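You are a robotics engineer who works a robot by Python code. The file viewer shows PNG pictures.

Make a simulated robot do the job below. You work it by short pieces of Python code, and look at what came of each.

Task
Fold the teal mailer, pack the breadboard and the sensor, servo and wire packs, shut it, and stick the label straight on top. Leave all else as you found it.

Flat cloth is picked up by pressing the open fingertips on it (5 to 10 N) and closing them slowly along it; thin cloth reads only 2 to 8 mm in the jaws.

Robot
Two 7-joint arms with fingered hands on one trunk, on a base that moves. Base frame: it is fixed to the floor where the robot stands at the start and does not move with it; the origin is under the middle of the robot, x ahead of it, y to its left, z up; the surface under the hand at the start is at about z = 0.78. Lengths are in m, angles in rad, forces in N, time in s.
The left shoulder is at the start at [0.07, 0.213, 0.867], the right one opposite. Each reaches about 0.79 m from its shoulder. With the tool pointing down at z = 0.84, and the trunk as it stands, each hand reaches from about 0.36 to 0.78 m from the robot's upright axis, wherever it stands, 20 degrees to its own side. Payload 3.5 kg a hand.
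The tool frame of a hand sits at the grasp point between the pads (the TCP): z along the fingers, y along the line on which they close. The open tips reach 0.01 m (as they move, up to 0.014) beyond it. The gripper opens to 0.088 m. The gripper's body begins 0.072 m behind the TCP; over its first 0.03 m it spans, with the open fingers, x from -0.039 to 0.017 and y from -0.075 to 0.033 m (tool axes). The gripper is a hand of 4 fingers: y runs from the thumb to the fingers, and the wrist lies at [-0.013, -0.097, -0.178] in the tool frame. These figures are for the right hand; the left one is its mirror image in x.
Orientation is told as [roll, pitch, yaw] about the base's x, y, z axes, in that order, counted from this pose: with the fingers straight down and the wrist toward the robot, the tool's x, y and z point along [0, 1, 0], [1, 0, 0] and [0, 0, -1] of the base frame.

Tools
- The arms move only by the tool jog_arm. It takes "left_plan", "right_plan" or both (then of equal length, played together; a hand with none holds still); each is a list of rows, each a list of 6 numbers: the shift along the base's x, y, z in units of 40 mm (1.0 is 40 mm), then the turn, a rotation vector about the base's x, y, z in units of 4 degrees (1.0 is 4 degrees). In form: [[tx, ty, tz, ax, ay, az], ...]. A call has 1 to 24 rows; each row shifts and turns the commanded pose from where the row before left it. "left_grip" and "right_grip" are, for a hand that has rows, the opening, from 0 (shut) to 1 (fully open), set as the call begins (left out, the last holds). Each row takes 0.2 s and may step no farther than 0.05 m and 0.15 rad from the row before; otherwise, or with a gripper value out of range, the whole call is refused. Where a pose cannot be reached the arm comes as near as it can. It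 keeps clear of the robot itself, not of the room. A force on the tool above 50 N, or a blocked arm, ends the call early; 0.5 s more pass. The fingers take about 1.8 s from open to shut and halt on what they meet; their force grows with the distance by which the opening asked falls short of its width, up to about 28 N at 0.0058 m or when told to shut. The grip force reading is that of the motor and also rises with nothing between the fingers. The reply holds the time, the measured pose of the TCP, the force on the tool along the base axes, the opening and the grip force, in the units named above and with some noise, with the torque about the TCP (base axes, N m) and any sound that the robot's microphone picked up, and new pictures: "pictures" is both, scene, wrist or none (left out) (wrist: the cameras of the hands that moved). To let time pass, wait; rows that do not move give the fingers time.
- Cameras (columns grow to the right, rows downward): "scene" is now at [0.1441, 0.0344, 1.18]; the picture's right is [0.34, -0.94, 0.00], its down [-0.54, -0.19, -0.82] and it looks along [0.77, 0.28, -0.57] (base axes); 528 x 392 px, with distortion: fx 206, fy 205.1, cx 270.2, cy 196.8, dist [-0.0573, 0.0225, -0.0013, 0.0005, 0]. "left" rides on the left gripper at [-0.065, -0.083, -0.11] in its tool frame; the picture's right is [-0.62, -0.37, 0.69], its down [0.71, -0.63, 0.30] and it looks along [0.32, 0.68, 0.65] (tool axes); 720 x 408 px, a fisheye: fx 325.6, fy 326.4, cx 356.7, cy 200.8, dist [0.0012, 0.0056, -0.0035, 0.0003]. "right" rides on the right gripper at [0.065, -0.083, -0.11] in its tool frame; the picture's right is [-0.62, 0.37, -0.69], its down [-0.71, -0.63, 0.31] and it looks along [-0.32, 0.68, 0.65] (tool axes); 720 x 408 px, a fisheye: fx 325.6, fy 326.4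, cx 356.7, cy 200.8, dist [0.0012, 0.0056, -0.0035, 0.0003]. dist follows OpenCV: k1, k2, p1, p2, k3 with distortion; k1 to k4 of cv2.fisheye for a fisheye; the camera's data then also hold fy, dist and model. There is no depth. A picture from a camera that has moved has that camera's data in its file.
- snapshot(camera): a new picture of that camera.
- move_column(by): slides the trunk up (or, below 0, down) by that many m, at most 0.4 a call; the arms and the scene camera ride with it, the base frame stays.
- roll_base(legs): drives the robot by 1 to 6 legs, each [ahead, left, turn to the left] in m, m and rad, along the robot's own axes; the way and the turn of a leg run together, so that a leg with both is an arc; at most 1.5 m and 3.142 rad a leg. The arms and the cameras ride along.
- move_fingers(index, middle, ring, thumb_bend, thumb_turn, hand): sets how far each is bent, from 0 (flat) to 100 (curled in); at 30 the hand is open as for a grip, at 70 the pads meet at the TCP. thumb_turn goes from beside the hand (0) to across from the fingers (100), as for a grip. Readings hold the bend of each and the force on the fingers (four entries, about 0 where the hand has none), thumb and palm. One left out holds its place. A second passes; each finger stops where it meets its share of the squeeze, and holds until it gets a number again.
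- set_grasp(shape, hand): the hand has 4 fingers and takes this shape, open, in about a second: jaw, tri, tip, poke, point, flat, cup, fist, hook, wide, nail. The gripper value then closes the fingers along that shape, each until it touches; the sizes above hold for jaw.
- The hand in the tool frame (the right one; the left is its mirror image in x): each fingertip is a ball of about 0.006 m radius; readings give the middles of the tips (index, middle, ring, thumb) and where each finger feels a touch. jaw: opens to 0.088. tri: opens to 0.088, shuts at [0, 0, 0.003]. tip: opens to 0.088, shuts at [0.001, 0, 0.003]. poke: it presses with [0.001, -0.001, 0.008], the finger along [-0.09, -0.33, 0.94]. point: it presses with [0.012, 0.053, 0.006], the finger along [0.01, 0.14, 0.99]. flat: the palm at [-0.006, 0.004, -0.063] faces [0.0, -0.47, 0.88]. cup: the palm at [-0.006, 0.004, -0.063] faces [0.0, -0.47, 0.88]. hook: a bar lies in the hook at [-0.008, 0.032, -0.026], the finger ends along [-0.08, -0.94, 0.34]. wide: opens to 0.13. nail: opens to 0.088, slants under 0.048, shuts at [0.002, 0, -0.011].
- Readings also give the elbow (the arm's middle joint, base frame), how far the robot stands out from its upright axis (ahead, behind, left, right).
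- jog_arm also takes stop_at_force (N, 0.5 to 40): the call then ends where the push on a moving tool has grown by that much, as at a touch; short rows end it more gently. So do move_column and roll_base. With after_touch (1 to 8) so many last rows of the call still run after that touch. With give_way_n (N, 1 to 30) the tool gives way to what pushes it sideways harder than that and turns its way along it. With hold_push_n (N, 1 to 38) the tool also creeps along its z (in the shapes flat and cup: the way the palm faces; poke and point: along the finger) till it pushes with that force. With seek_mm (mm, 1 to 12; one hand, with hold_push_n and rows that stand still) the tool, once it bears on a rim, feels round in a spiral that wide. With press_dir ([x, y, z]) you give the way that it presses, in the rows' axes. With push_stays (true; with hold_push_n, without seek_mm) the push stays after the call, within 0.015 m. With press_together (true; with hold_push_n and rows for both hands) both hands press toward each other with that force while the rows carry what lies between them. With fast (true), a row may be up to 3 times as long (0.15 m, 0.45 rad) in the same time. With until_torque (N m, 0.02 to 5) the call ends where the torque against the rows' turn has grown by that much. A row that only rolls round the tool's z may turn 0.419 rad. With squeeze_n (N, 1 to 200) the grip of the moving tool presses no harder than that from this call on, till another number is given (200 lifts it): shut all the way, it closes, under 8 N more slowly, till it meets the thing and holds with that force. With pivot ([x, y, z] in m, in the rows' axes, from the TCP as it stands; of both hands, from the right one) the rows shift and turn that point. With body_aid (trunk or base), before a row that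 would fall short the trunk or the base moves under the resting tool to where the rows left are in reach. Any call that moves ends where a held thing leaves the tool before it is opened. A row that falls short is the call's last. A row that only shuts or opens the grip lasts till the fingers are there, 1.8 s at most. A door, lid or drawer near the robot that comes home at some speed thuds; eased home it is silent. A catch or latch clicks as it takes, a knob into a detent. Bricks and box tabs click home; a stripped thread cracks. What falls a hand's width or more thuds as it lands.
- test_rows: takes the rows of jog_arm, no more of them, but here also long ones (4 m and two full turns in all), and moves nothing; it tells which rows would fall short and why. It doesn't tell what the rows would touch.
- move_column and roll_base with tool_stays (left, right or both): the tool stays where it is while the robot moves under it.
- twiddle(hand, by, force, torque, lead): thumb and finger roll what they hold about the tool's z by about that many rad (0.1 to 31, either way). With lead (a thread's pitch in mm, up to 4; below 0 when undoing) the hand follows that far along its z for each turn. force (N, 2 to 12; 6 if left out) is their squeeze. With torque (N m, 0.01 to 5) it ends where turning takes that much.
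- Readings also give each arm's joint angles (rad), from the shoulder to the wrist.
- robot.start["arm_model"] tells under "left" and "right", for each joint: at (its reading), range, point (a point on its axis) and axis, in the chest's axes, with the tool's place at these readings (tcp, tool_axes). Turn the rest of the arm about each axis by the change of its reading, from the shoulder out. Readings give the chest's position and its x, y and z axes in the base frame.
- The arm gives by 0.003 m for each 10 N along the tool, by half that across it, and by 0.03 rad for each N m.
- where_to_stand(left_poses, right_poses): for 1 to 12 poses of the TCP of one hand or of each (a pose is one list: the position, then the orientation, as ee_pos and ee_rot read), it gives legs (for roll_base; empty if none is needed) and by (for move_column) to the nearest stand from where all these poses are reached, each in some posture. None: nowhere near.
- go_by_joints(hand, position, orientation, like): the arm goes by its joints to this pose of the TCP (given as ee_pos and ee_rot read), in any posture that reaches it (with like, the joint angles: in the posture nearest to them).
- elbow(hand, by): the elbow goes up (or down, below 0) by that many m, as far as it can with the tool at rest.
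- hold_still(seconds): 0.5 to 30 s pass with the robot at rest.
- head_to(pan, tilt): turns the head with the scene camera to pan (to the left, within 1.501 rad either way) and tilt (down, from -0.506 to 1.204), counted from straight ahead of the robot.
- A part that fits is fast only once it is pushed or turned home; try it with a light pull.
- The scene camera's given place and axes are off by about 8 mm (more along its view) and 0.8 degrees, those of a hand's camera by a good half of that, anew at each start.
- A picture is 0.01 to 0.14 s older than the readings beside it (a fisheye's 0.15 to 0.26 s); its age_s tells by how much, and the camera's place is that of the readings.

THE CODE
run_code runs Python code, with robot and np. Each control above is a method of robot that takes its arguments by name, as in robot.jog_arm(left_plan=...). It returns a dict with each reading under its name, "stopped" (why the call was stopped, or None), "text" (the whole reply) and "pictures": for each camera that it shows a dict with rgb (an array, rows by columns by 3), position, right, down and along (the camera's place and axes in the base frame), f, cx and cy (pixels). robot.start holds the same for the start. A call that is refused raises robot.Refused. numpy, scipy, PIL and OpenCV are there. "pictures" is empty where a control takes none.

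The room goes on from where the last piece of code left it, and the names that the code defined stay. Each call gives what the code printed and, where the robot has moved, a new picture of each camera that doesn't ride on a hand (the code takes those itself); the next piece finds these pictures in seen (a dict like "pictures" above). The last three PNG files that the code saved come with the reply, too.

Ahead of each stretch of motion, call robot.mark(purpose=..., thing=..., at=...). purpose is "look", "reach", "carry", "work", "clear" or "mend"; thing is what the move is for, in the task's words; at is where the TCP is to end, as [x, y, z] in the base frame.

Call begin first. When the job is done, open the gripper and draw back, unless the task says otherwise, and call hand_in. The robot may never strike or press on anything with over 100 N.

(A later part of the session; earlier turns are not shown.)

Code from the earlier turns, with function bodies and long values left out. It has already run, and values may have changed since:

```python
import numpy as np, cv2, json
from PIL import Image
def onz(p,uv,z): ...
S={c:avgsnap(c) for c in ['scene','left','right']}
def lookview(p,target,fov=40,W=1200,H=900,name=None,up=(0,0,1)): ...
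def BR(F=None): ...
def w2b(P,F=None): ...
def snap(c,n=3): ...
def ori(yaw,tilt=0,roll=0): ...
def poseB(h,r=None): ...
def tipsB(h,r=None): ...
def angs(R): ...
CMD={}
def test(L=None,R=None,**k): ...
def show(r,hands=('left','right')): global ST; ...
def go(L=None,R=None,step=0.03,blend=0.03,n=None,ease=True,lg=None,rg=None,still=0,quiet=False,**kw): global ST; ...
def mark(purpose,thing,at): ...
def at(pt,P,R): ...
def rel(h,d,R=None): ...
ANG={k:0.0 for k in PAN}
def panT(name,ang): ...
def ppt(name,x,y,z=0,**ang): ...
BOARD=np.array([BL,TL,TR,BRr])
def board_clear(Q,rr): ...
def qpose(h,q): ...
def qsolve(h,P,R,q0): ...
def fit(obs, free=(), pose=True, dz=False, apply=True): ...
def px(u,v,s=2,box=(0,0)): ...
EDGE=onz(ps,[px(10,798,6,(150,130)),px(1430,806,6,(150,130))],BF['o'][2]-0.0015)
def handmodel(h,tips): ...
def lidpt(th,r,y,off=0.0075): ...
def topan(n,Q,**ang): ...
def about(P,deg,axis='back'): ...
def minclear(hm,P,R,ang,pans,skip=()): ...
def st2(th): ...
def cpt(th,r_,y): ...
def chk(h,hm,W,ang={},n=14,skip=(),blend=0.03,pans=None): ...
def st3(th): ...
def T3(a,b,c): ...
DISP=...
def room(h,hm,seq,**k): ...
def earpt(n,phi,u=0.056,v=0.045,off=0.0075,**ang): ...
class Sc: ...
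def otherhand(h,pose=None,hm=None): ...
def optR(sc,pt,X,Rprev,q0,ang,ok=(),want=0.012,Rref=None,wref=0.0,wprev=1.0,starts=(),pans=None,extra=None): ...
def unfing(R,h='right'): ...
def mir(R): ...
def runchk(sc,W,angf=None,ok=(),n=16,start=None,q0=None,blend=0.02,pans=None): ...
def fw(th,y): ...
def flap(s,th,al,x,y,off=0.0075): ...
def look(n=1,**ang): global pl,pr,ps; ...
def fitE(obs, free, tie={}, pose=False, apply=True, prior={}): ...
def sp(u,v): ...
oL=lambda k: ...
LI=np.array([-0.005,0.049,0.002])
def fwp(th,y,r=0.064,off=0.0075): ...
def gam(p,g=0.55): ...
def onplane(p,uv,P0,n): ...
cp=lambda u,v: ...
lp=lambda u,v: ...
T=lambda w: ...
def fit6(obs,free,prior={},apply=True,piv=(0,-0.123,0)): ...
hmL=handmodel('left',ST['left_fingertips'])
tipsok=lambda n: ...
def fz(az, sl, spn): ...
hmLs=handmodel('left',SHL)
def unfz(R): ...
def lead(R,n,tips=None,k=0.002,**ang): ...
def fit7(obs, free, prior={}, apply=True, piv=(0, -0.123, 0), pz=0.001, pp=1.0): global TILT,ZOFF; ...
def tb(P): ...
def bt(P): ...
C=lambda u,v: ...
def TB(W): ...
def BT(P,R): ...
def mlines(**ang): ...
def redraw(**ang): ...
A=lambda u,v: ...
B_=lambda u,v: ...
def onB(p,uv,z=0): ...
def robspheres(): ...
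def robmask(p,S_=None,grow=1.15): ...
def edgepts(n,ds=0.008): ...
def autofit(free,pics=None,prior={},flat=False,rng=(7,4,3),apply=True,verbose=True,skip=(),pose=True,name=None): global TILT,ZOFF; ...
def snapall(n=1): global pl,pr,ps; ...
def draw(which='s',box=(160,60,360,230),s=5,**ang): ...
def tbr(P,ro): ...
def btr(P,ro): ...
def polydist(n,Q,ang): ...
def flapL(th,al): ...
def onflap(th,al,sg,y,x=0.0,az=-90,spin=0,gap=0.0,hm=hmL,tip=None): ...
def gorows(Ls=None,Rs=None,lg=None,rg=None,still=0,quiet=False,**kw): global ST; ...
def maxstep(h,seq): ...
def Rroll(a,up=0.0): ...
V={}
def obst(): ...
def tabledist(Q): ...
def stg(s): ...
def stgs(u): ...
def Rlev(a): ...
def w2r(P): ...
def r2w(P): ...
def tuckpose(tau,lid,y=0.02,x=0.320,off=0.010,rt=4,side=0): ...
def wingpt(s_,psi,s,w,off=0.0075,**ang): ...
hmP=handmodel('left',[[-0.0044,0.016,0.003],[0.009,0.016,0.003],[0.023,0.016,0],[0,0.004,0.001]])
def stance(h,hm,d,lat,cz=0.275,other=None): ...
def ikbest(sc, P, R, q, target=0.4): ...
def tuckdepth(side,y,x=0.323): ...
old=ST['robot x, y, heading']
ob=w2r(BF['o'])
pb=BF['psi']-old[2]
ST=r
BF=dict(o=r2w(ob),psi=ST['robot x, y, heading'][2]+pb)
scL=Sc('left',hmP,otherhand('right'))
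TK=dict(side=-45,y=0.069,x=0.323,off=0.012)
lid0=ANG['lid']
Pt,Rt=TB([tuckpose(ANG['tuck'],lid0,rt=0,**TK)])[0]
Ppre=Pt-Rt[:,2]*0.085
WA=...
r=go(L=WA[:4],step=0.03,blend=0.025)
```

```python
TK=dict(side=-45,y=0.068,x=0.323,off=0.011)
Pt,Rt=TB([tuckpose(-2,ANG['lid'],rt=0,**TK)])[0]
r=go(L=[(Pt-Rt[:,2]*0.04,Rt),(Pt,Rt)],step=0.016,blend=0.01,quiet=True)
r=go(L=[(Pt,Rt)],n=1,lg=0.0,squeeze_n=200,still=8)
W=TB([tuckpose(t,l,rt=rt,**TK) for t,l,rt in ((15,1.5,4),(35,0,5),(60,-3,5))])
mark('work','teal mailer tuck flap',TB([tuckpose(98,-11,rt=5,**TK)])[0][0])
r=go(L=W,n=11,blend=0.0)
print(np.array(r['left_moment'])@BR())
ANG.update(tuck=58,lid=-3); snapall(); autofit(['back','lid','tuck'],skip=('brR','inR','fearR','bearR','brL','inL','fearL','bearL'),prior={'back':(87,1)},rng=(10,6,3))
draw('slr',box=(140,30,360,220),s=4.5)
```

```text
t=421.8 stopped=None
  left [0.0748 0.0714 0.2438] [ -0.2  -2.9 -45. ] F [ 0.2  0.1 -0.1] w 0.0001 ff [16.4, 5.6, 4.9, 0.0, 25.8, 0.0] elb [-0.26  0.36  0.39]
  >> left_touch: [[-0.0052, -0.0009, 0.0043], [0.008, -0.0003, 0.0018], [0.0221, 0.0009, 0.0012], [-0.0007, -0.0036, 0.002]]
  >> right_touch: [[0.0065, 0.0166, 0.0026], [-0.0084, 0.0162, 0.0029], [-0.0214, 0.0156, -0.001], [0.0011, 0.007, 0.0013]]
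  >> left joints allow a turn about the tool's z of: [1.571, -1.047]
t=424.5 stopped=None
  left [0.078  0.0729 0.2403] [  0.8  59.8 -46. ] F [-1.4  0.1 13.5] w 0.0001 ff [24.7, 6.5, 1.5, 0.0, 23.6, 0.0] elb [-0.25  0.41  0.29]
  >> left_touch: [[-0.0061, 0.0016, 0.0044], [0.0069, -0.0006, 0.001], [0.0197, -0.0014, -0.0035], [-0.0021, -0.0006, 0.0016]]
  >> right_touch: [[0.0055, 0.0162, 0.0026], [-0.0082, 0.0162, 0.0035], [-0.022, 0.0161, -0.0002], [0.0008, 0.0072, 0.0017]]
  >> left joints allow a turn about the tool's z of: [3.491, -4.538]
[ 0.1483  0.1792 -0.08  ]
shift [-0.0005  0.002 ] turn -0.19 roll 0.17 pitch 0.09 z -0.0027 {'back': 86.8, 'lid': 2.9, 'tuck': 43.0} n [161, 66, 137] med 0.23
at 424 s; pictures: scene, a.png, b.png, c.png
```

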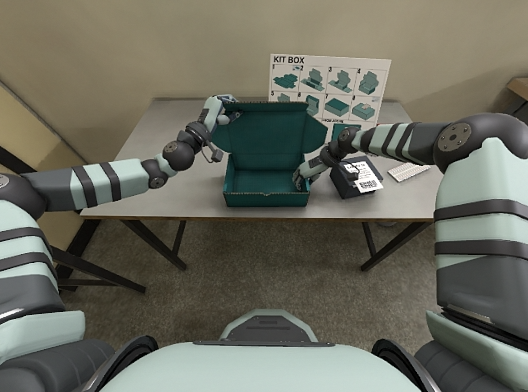

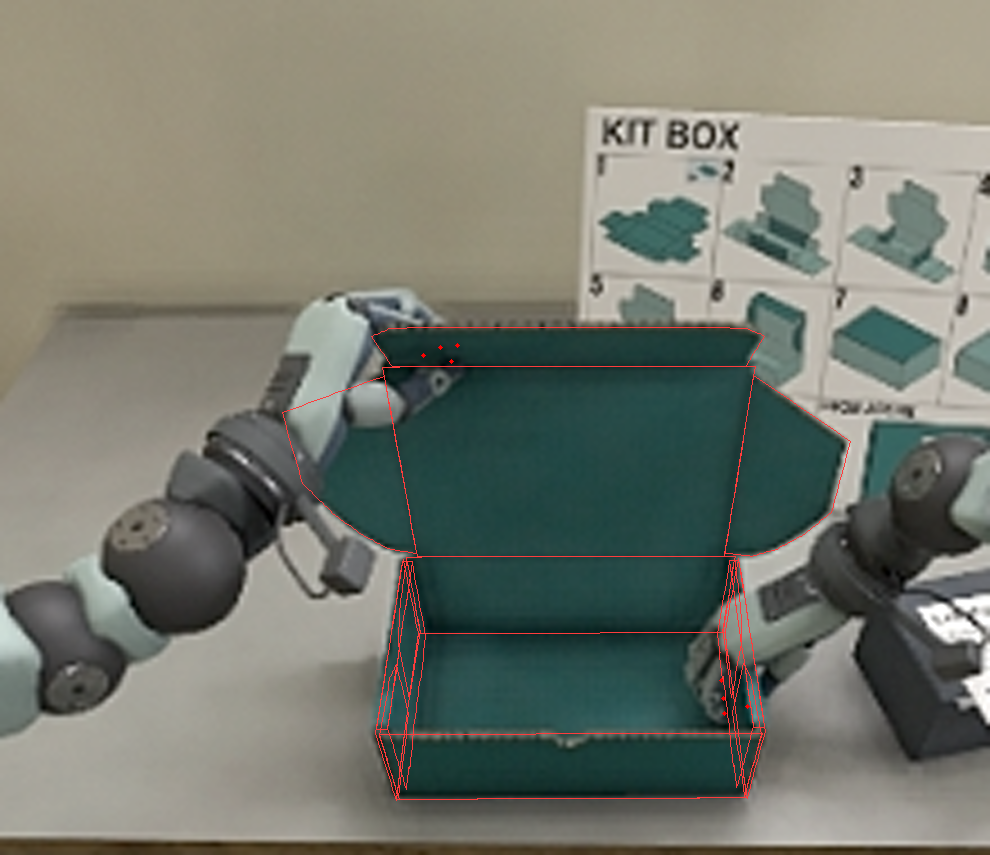

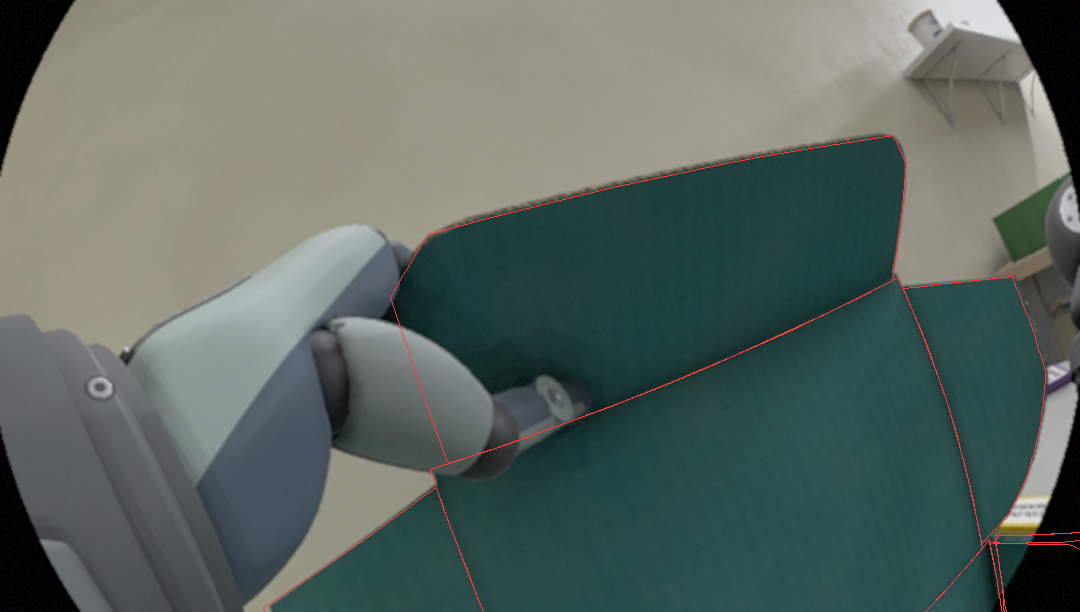

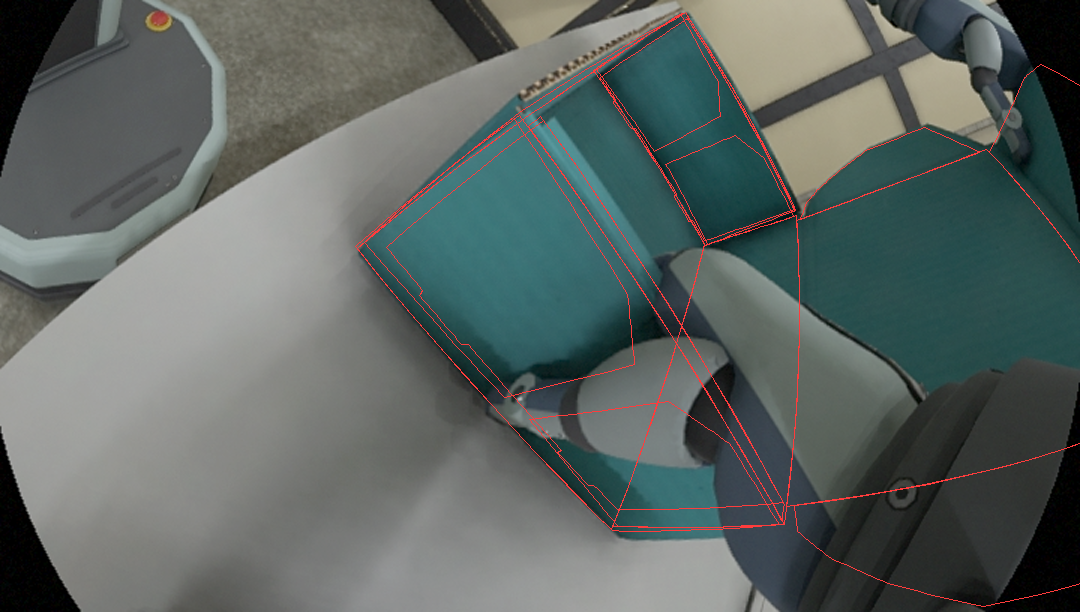

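```python
Pb,Rb=BT(*poseB('left')); Rp,tp=panT('tuck',{}); Prel=Rp.T@(Pb-tp); Rrel=Rp.T@Rb; print(Prel,np.round(angs(Rb)))
def tk(tau,lid): Rp,tp=panT('tuck',dict(tuck=tau,lid=lid)); return Rp@Prel+tp,Rp@Rrel
scL.sethm(hmLs); q=np.array(ST['left_joint angles']); KK=((55,1),(68,-2),(78,-5),(86,-8))
for t,l in KK:
    P,R=tk(t,l); q,e=ikbest(scL,P,R,q,0.3); q,e,mg,D=scL.ev(P,R,q,dict(tuck=t,lid=l),pans=['front','outL','brL','wingL','base']); print(t,l,np.round(unfz(R)),mg.min().round(2),scL.worst(D,3))
W=TB([tk(t,l) for t,l in KK]); W=[(P+[0,0,0.002],R) for P,R in W]; CMD.pop('left',None)
test(L=W,n=8)
```

```text
[ 0.3228  0.0719 -0.0033] [  1.  60. -46.]
55 1 [-47.  14.  15.] 0.55 [(20.5, 'wingL', 'ring'), (94.0, 'brL', 'wrist'), (94.2, 'outL', 'wrist')]
68 -2 [-46.   7.   8.] 0.36 [(20.6, 'wingL', 'ring'), (70.0, 'brL', 'cam'), (72.0, 'outL', 'cam')]
78 -5 [-45.   2.   3.] 0.3 [(20.6, 'wingL', 'ring'), (50.7, 'brL', 'cam'), (52.9, 'outL', 'cam')]
86 -8 [-45.  -2.  -1.] 0.3 [(20.5, 'wingL', 'ring'), (36.9, 'brL', 'cam'), (39.5, 'outL', 'cam')]
8 rows: every row is in reach
left fingertips at the last pose, as now bent (base frame): [[0.669, 0.469, 1.01], [0.674, 0.481, 1.009], [0.679, 0.496, 1.005], [0.668, 0.472, 1.001]]
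at 424 s; pictures: scene
```

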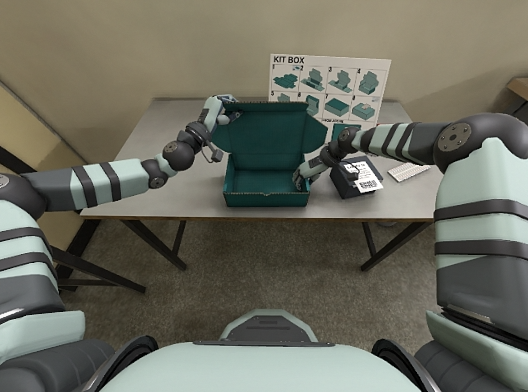

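```python
W=TB([tk(t,l) for t,l in KK+((94,-8),)]); W=[(P+[0,0,0.002],R) for P,R in W]
r=go(L=W,n=9,blend=0.0)
print(np.array(r['left_moment'])@BR(),r['left_joint angles'])
ANG.update(tuck=92,lid=-7); snapall(); autofit(['back','lid','tuck'],skip=('brR','inR','fearR','bearR','brL','inL','fearL','bearL'),prior={'back':(87,1)},rng=(10,6,3))
draw('sl',box=(140,30,360,220),s=4.5)
```

```text
t=426.7 stopped=None
  left [0.1028 0.0704 0.2286] [174.9  80.1 140. ] F [ 0.7 -0.2 12. ] w 0.0001 ff [25.9, 7.2, 2.1, 0.1, 21.8, 0.0] elb [-0.22  0.3   0.17]
  >> left_touch: [[-0.0063, 0.0025, 0.0046], [0.0097, 0.0009, 0.0017], [0.0206, -0.0017, -0.0029], [-0.0007, -0.0007, 0.001]]
  >> right_touch: [[0.0055, 0.0171, 0.0027], [-0.0078, 0.0171, 0.0034], [-0.0224, 0.0159, -0.0005], [0.0009, 0.007, 0.0023]]
  >> left joints allow a turn about the tool's z of: [1.571, -5.76]
[-0.0001  0.0825  0.    ] [1.232, 0.396, 1.258, 0.84, -1.353, -0.222, -1.435]
shift [ 0.0012 -0.0004] turn -0.20 roll -0.04 pitch -1.06 z -0.0018 {'back': 85.1, 'lid': -7.4, 'tuck': 96.0} n [180, 40, 109] med 0.25
at 427 s; pictures: scene, a.png, b.png
```

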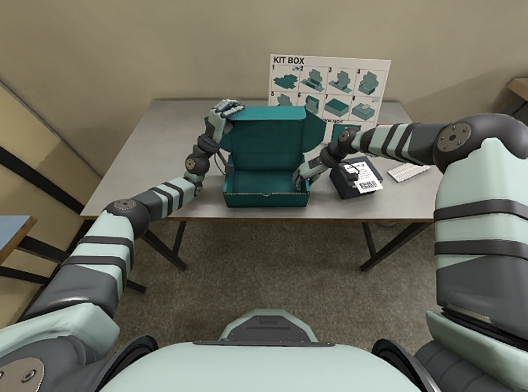

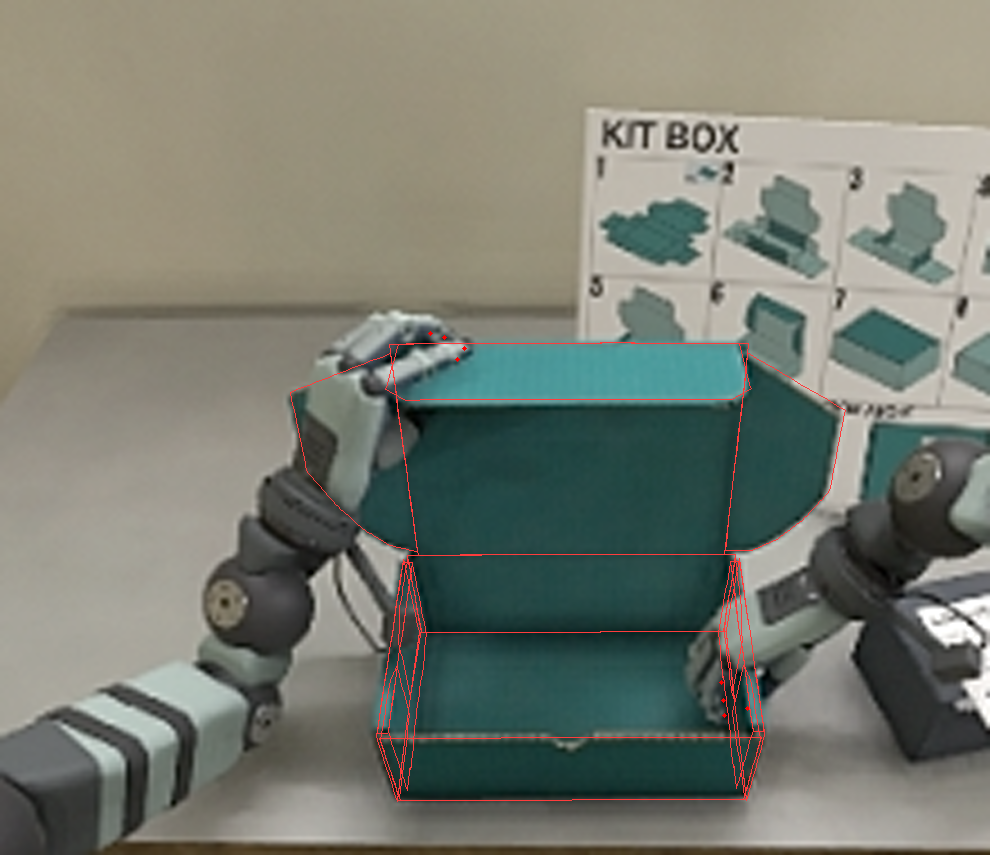

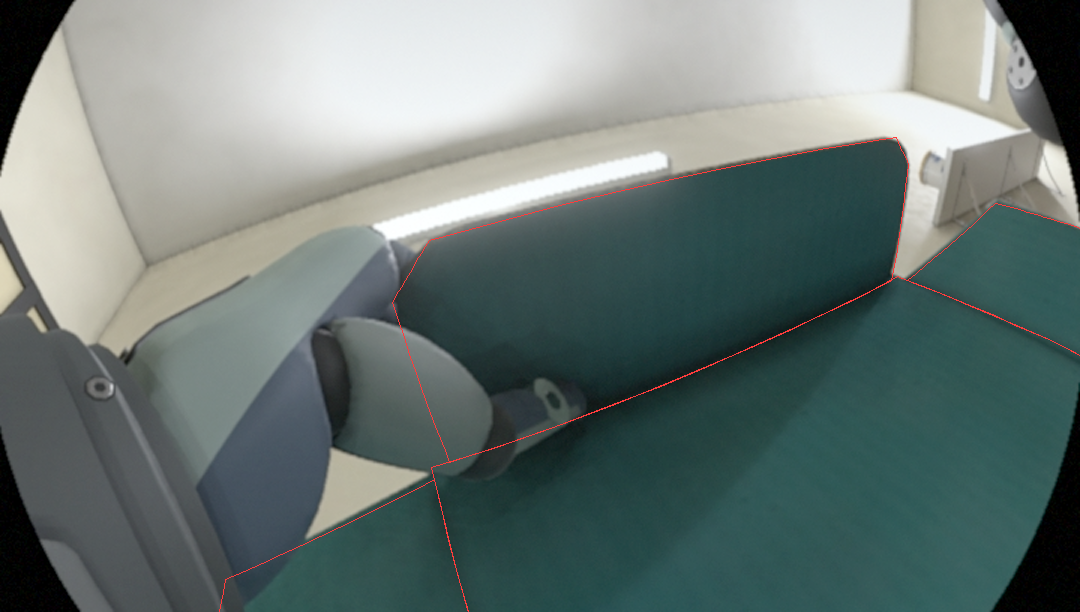

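```python
ANG['back']=87; TILT=[0,-0.3]; ZOFF=-0.0015
W=TB([tk(t,l) for t,l in ((75,-3),(56,1))]); W=[(P+[0,0,0.004],R) for P,R in W]
Pw,Rw=TB([at(LI,wingpt(1,-14,0.062,0.051,lid=1),fz(-88,22,76))])[0]
P1,R1=W[-1]; WO=[(P1-R1[:,2]*0.04+[0,0,0.004],R1),(P1-R1[:,2]*0.085+[0,0.02,0.006],R1),(np.array([0.035,0.225,0.215]),fz(-76,22,55)),(Pw+[0.002,0.05,0.008],Rw),(Pw+[0,0.02,0],Rw)]
scL.sethm(hmL); runchk(scL,WO,dict(tuck=50,lid=1),start=W[-1],n=18,blend=0.025)
mark('clear','teal mailer tuck flap',WO[1][0])
r=go(L=W,n=6,blend=0,quiet=True)
r=go(L=[W[-1]],n=2,lg=1.0,quiet=True)
mark('reach','teal mailer left lid wing',WO[-1][0])
r=go(L=WO,step=0.027,blend=0.025)
ANG.update(tuck=45,lid=0); snapall(); autofit(['back','lid','tuck','wingL','wingR'],skip=('brR','inR','fearR','bearR','brL','inL','fearL','bearL'),prior={'back':(87,1)},rng=(12,6,3))
draw('sl',box=(140,30,360,220),s=4.5)
```

```text
left worst (14.2, 'wingL', 'idxtip') | clr [21.9, 28.2, 30.2, 38.5, 53.1, 56.3, 61.0, 68.4, 60.1, 53.3, 50.2, 46.2, 32.9, 28.0, 28.3, 27.5, 19.1, 14.2] | jm 0.56 err 0.0
t=433.9 stopped=None
  left [0.057  0.1876 0.1174] [ -4.   12.9 -67.4] F [ 0.4 -0.2  0.3] w 0.0875 ff [0.0, 0.0, 0.0, 0.0, 0.1, 0.1] elb [-0.3   0.44  0.26]
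  >> right_touch: [[0.0058, 0.0172, 0.0027], [-0.0082, 0.0161, 0.0025], [-0.0217, 0.0155, 0.0002], [0.001, 0.0073, 0.0018]]
  >> left joints allow a turn about the tool's z of: [0.873, -2.269]
shift [-0.0008 -0.001 ] turn 0.11 roll -0.01 pitch -0.21 z -0.0007 {'back': 85.1, 'lid': 1.9, 'tuck': 47.9, 'wingL': 3.8, 'wingR': 35.9} n [200, 136, 136] med 0.26
at 434 s; pictures: scene, a.png, b.png
```

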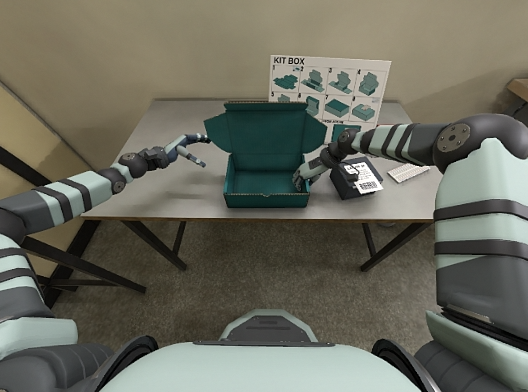

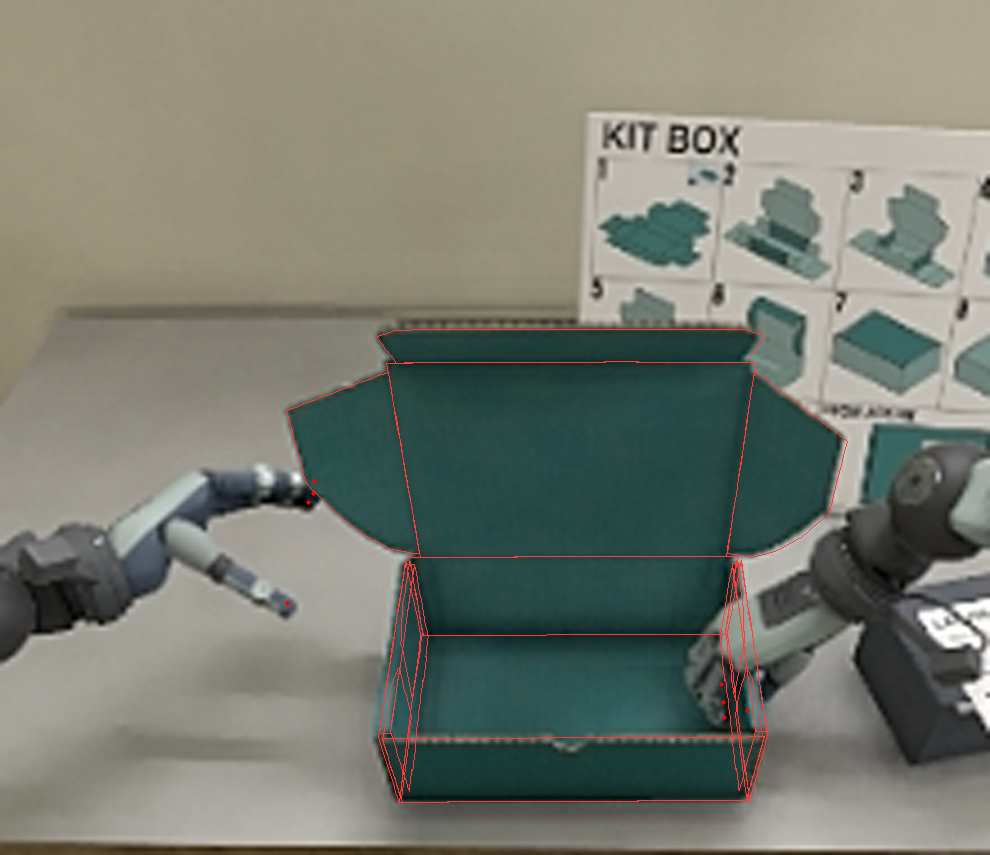

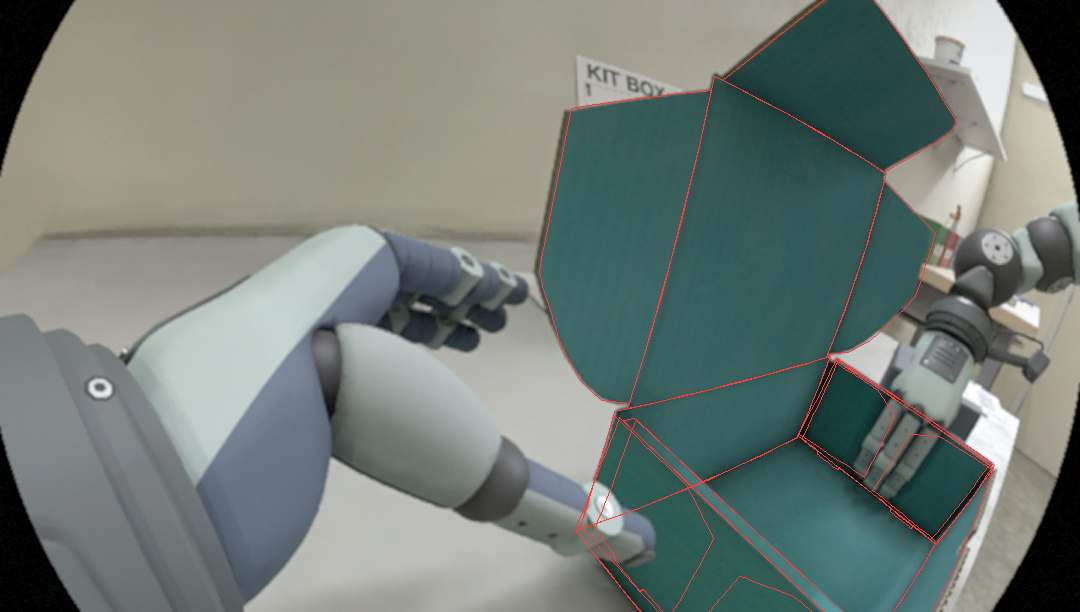

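```python
W=TB([at(LI,wingpt(1,psi,0.064,0.051,back=b,lid=l),fz(*o)) for psi,b,l,o in ((-8,85,2,(-88,22,76)),(15,87,3,(-88,22,76)),(40,88,4,(-88,22,77)),(65,88,4,(-89,22,78)),(85,88,3,(-90,22,79)),(98,88,3,(-91,22,80)))])
mark('work','teal mailer left lid wing',W[-1][0])
r=go(L=W,step=0.014,blend=0.01,still=2)
ANG.update(wingL=95,lid=4,back=88); snapall(); autofit(['back','lid','tuck','wingL','wingR'],skip=('brR','inR','fearR','bearR','brL','inL','fearL','bearL'),prior={'back':(88,2),'tuck':(48,1)},rng=(12,6,3))
print(r['left_mean force'],topan('wingL',bt(tipsB('left'))[0]))
draw('sl',box=(140,30,360,220),s=4.5)
```

```text
t=436.1 stopped=None
  left [-0.0181  0.1213  0.1229] [ -5.1   8.9 -67.7] F [0.7 2.  0. ] w 0.0868 ff [2.2, 0.0, 0.1, 0.0, 0.1, 0.0] elb [-0.32  0.46  0.28]
  >> left_touch: [[-0.0081, 0.054, 0.0058], -, -, -]
  >> right_touch: [[0.0042, 0.0171, 0.0025], [-0.0091, 0.0163, 0.0028], [-0.0223, 0.0159, 0.0], [0.0011, 0.0086, 0.003]]
  >> left joints allow a turn about the tool's z of: [1.396, -3.142]
shift [-0.0042  0.0031] turn 1.99 roll 1.25 pitch -0.04 z -0.0018 {'back': 88.2, 'lid': 3.3, 'tuck': 47.7, 'wingL': 101.3, 'wingR': 33.7} n [199, 117, 147] med 0.2
[-0.27, 2.51, -0.16] [ 0.212   0.1567 -0.0066]
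at 436 s; pictures: scene, a.png, b.png
```

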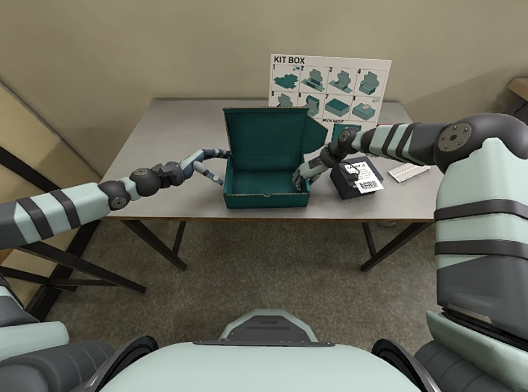

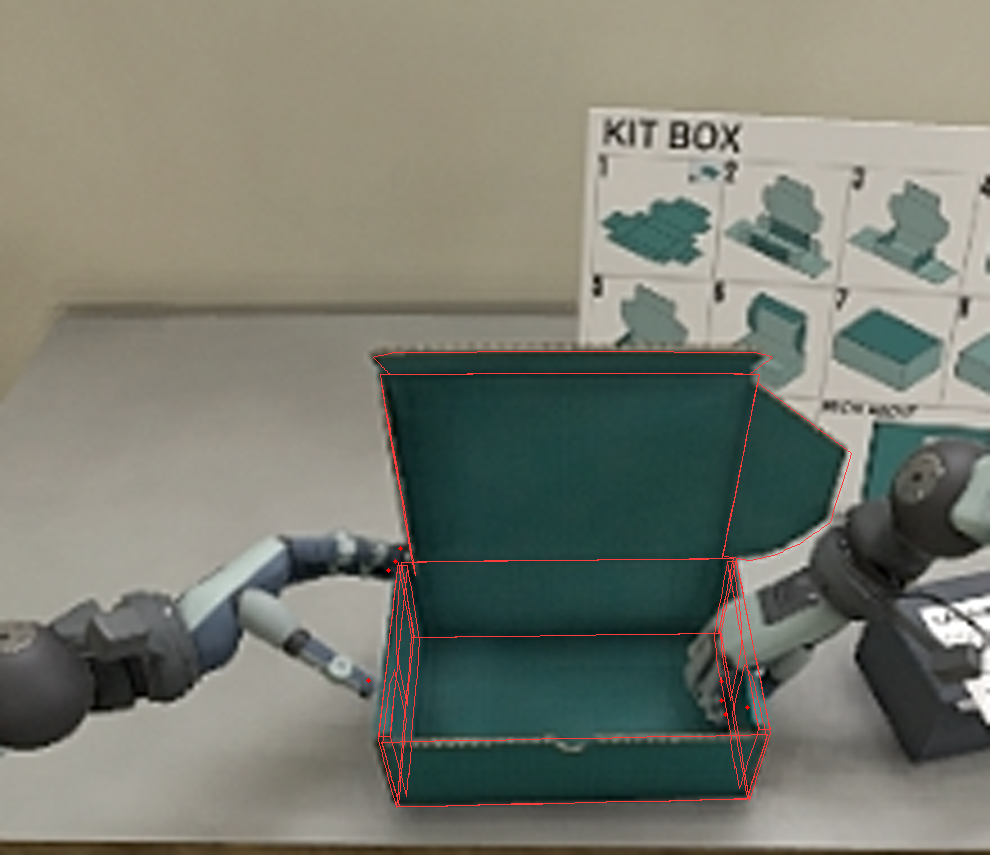

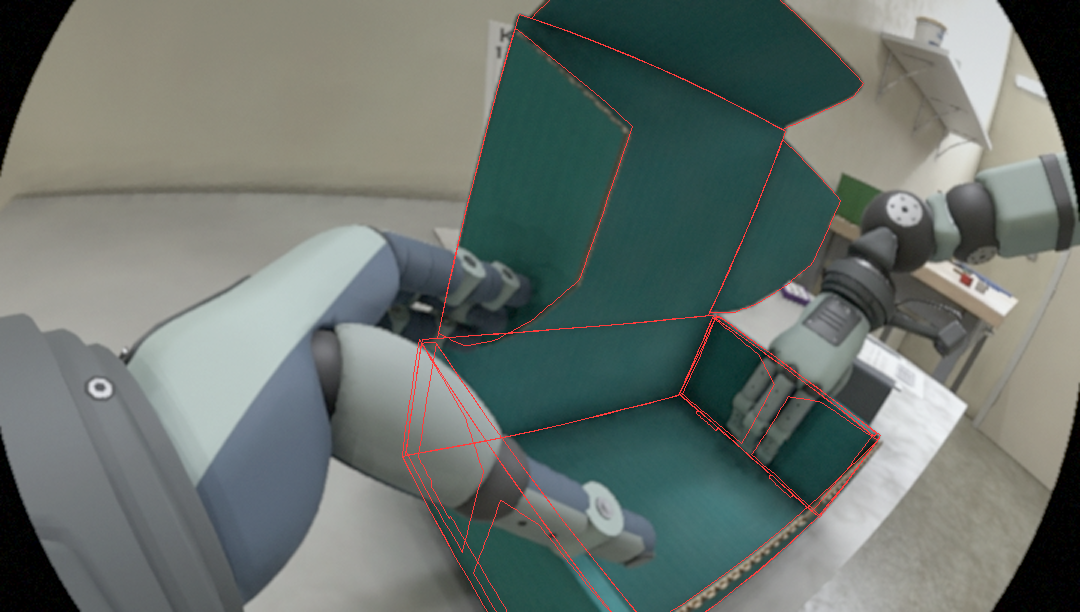

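```python
ps=snap('scene',4)
ZT=0.781
V1=lookview(ps,r2w([0.64,-0.52,0]),fov=26,W=700,H=520)
ims=[V1['rgb']]
for k in ('right','right1','scene_d'):
    V[k]=lookview(S[k],np.array([0.88,-0.02,0.79]),fov=55 if k!='scene_d' else 36,W=700,H=520); ims.append(V[k]['rgb']); print(k,S[k]['position'].round(2))
Image.fromarray(np.vstack([np.hstack(ims[:2]),np.hstack(ims[2:])])).save('a.png')
```

```text
right [0.48 0.09 1.08]
right1 [0.48 0.09 1.27]
scene_d [0.13 0.   1.34]
at 436 s; pictures: a.png
```

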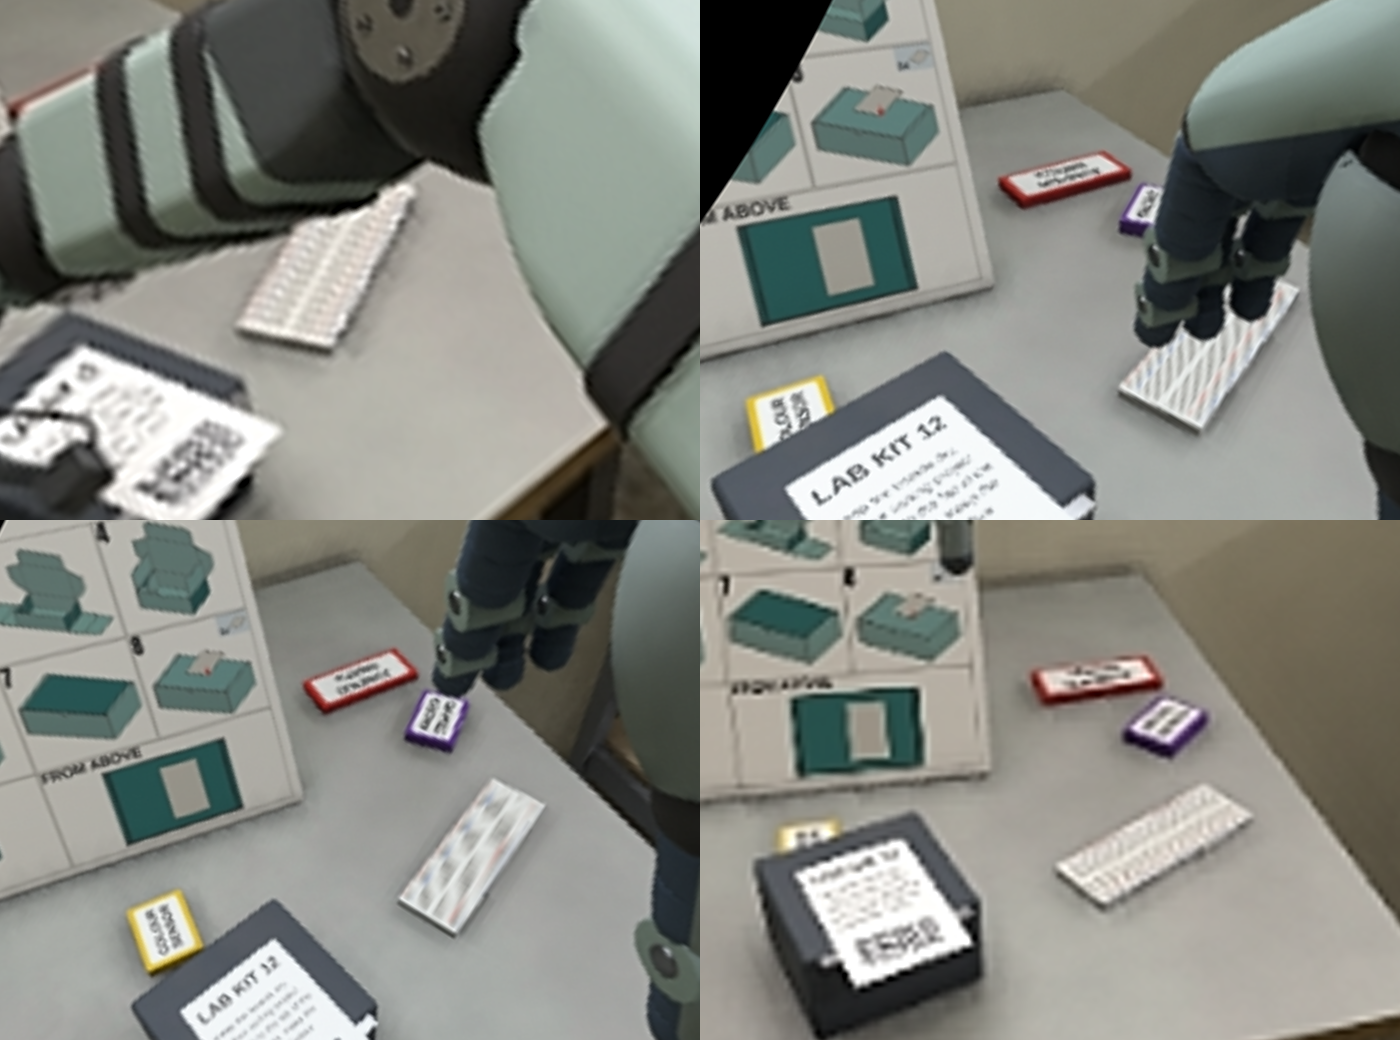

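```python
def rect(v,uvs,z,off=(0,0)):
    Q=onz(v,np.array(uvs,float)-off,z); c=Q.mean(0); a=((Q[1]-Q[0])+(Q[2]-Q[3]))/2; b=((Q[3]-Q[0])+(Q[2]-Q[1]))/2
    if np.linalg.norm(b)>np.linalg.norm(a): a,b=b,a
    an=(np.degrees(np.arctan2(a[1],a[0]))+90)%180-90
    return dict(c=c,L=np.linalg.norm(a),W=np.linalg.norm(b),an=an,Q=Q)
def pr_(n,d): print(n,'world',d['c'].round(4),'robot',w2r(d['c']).round(3),'size %.3f x %.3f ang %.1f'%(d['L'],d['W'],d['an']))
IT={}
IT['bread']=rect(V['right1'],[(399,898),(494,778),(547,803),(453,932)],ZT+0.009,(0,520)); pr_('bread r1',IT['bread'])
pr_('bread sd',rect(V['scene_d'],[(1055,864),(1205,782),(1254,816),(1104,905)],ZT+0.009,(700,520)))
print(onz(V1,np.array([(236,326),(333,347),(414,188)],float),ZT+0.009),IT['bread']['Q'])
IT['wire']=rect(V['right1'],[(304,683),(399,649),(417,671),(321,708)],ZT+0.012,(0,520)); pr_('wire',IT['wire'])
IT['servo']=rect(V['right1'],[(404,733),(424,689),(472,695),(454,742)],ZT+0.015,(0,520)); pr_('servo',IT['servo'])
IT['sensor']=rect(V['right1'],[(127,909),(180,890),(203,947),(148,969)],ZT+0.012,(0,520)); pr_('sensor',IT['sensor'])
print(w2r(DISP),w2r(BOARD))
for uv in ((362,267),(362,222)): print(w2r(onz(ps,np.array(uv,float),0.0)))
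```

```text
bread r1 world [ 0.776  -0.1049  0.79  ] robot [ 0.638 -0.509  0.009] size 0.163 x 0.052 ang -52.1
bread sd world [ 0.7974 -0.1039  0.79  ] robot [ 0.659 -0.513  0.009] size 0.167 x 0.059 ang -51.9
[[ 0.7531 -0.0225  0.79  ]
 [ 0.7086 -0.0584  0.79  ]
 [ 0.8117 -0.1834  0.79  ]] [[ 0.7463 -0.0249  0.79  ]
 [ 0.8465 -0.1518  0.79  ]
 [ 0.8055 -0.1864  0.79  ]
 [ 0.7058 -0.0564  0.79  ]]
wire world [ 1.0159 -0.07    0.793 ] robot [ 0.88  -0.527  0.012] size 0.119 x 0.043 ang -76.0
servo world [ 0.9367 -0.129   0.796 ] robot [ 0.79  -0.568  0.015] size 0.071 x 0.050 ang -35.9
sensor world [0.7679 0.162  0.793 ] robot [ 0.689 -0.247  0.012] size 0.058 x 0.043 ang 12.1
[[ 0.6166 -0.2101  0.0723]
 [ 0.6483 -0.3233  0.0694]
 [ 0.5451 -0.3517  0.0696]
 [ 0.5133 -0.2368  0.0703]] [[ 0.8058  0.0133  0.0021]
 [ 0.9582  0.0004  0.2605]
 [ 0.9164 -0.4116  0.2654]
 [ 0.7815 -0.4057 -0.0048]]
[[ 0.5243 -0.6004 -0.781 ]]
[[ 0.8562 -0.68   -0.781 ]]
at 436 s; pictures: none, as the robot has not moved
```

```python
import time
print(IT); print(ANG); print(BF)
snapall(3); draw('slr',box=(0,0,528,392),s=2.5)
show(ST)
```

```text
{'bread': {'c': array([ 0.776 , -0.1049,  0.79  ]), 'L': np.float64(0.16273915608724615), 'W': np.float64(0.05244281788042813), 'an': np.float64(-52.12683599586114), 'Q': array([[ 0.7463, -0.0249,  0.79  ],
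       [ 0.8465, -0.1518,  0.79  ],
       [ 0.8055, -0.1864,  0.79  ],
       [ 0.7058, -0.0564,  0.79  ]])}, 'wire': {'c': array([ 1.0159, -0.07  ,  0.793 ]), 'L': np.float64(0.11888349875186655), 'W': np.float64(0.042777309864039346), 'an': np.float64(-75.95835351575144), 'Q': array([[ 1.0229, -0.0082,  0.793 ],
       [ 1.0511, -0.1241,  0.793 ],
       [ 1.0096, -0.1312,  0.793 ],
       [ 0.9802, -0.0164,  0.793 ]])}, 'servo': {'c': array([ 0.9367, -0.129 ,  0.796 ]), 'L': np.float64(0.07133870320971027), 'W': np.float64(0.050038459034307675), 'an': np.float64(-35.934786973082595), 'Q': array([[ 0.9202, -0.0864,  0.796 ],
       [ 0.9767, -0.1273,  0.796 ],
       [ 0.9546, -0.1725,  0.796 ],
       [ 0.8955, -0.1297,  0.796 ]])}, 'sensor': {'c': array([0.7679, 0.162 , 0.793 ]), 'L': np.float64(0.05752451496794929), 'W': np.float64(0.04307328141715408), 'an': np.float64(12.132656524409668), 'Q': array([[0.7927, 0.1895, 0.793 ],
       [0.7993, 0.1466, 0.793 ],
       [0.7433, 0.1348, 0.793 ],
       [0.7362, 0.177 , 0.793 ]])}}
{'base': 0.0, 'front': np.float64(88.87453957227125), 'back': np.float64(88.2067027702855), 'lid': np.float64(3.303483917772375), 'tuck': np.float64(47.72075909506111), 'fearL': 90, 'bearL': 90, 'wingL': np.float64(101.25363191785101), 'outL': 90, 'brL': 90, 'inL': 90, 'fearR': 91, 'bearR': 91, 'wingR': np.float64(33.719084343182594), 'outR': 90, 'brR': 90, 'inR': 90}
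{'o': array([0.58  , 0.384 , 0.7826]), 'psi': np.float64(0.2764985989762586)}
t=436.1 stopped=None
  left [-0.0098  0.1186  0.1229] [ -7.1   8.9 -67.7] F [0.8 2.  0. ] w 0.0868 ff [2.2, 0.0, 0.1, 0.0, 0.1, 0.0] elb [-0.3   0.47  0.28]
  right [-0.0085 -0.1333  0.0151] [91.1 -0.8 -1. ] F [-0.8 -2.3 19.8] w 0.0086 ff [4.9, 4.1, 2.1, 0.0, 12.3, 18.6] elb [-0.23 -0.28  0.36]
  >> left_touch: [[-0.0081, 0.054, 0.0058], -, -, -]
  >> right_touch: [[0.0042, 0.0171, 0.0025], [-0.0091, 0.0163, 0.0028], [-0.0223, 0.0159, 0.0], [0.0011, 0.0086, 0.003]]
  >> left joints allow a turn about the tool's z of: [1.396, -3.142]
at 436 s; pictures: a.png, b.png, c.png
```

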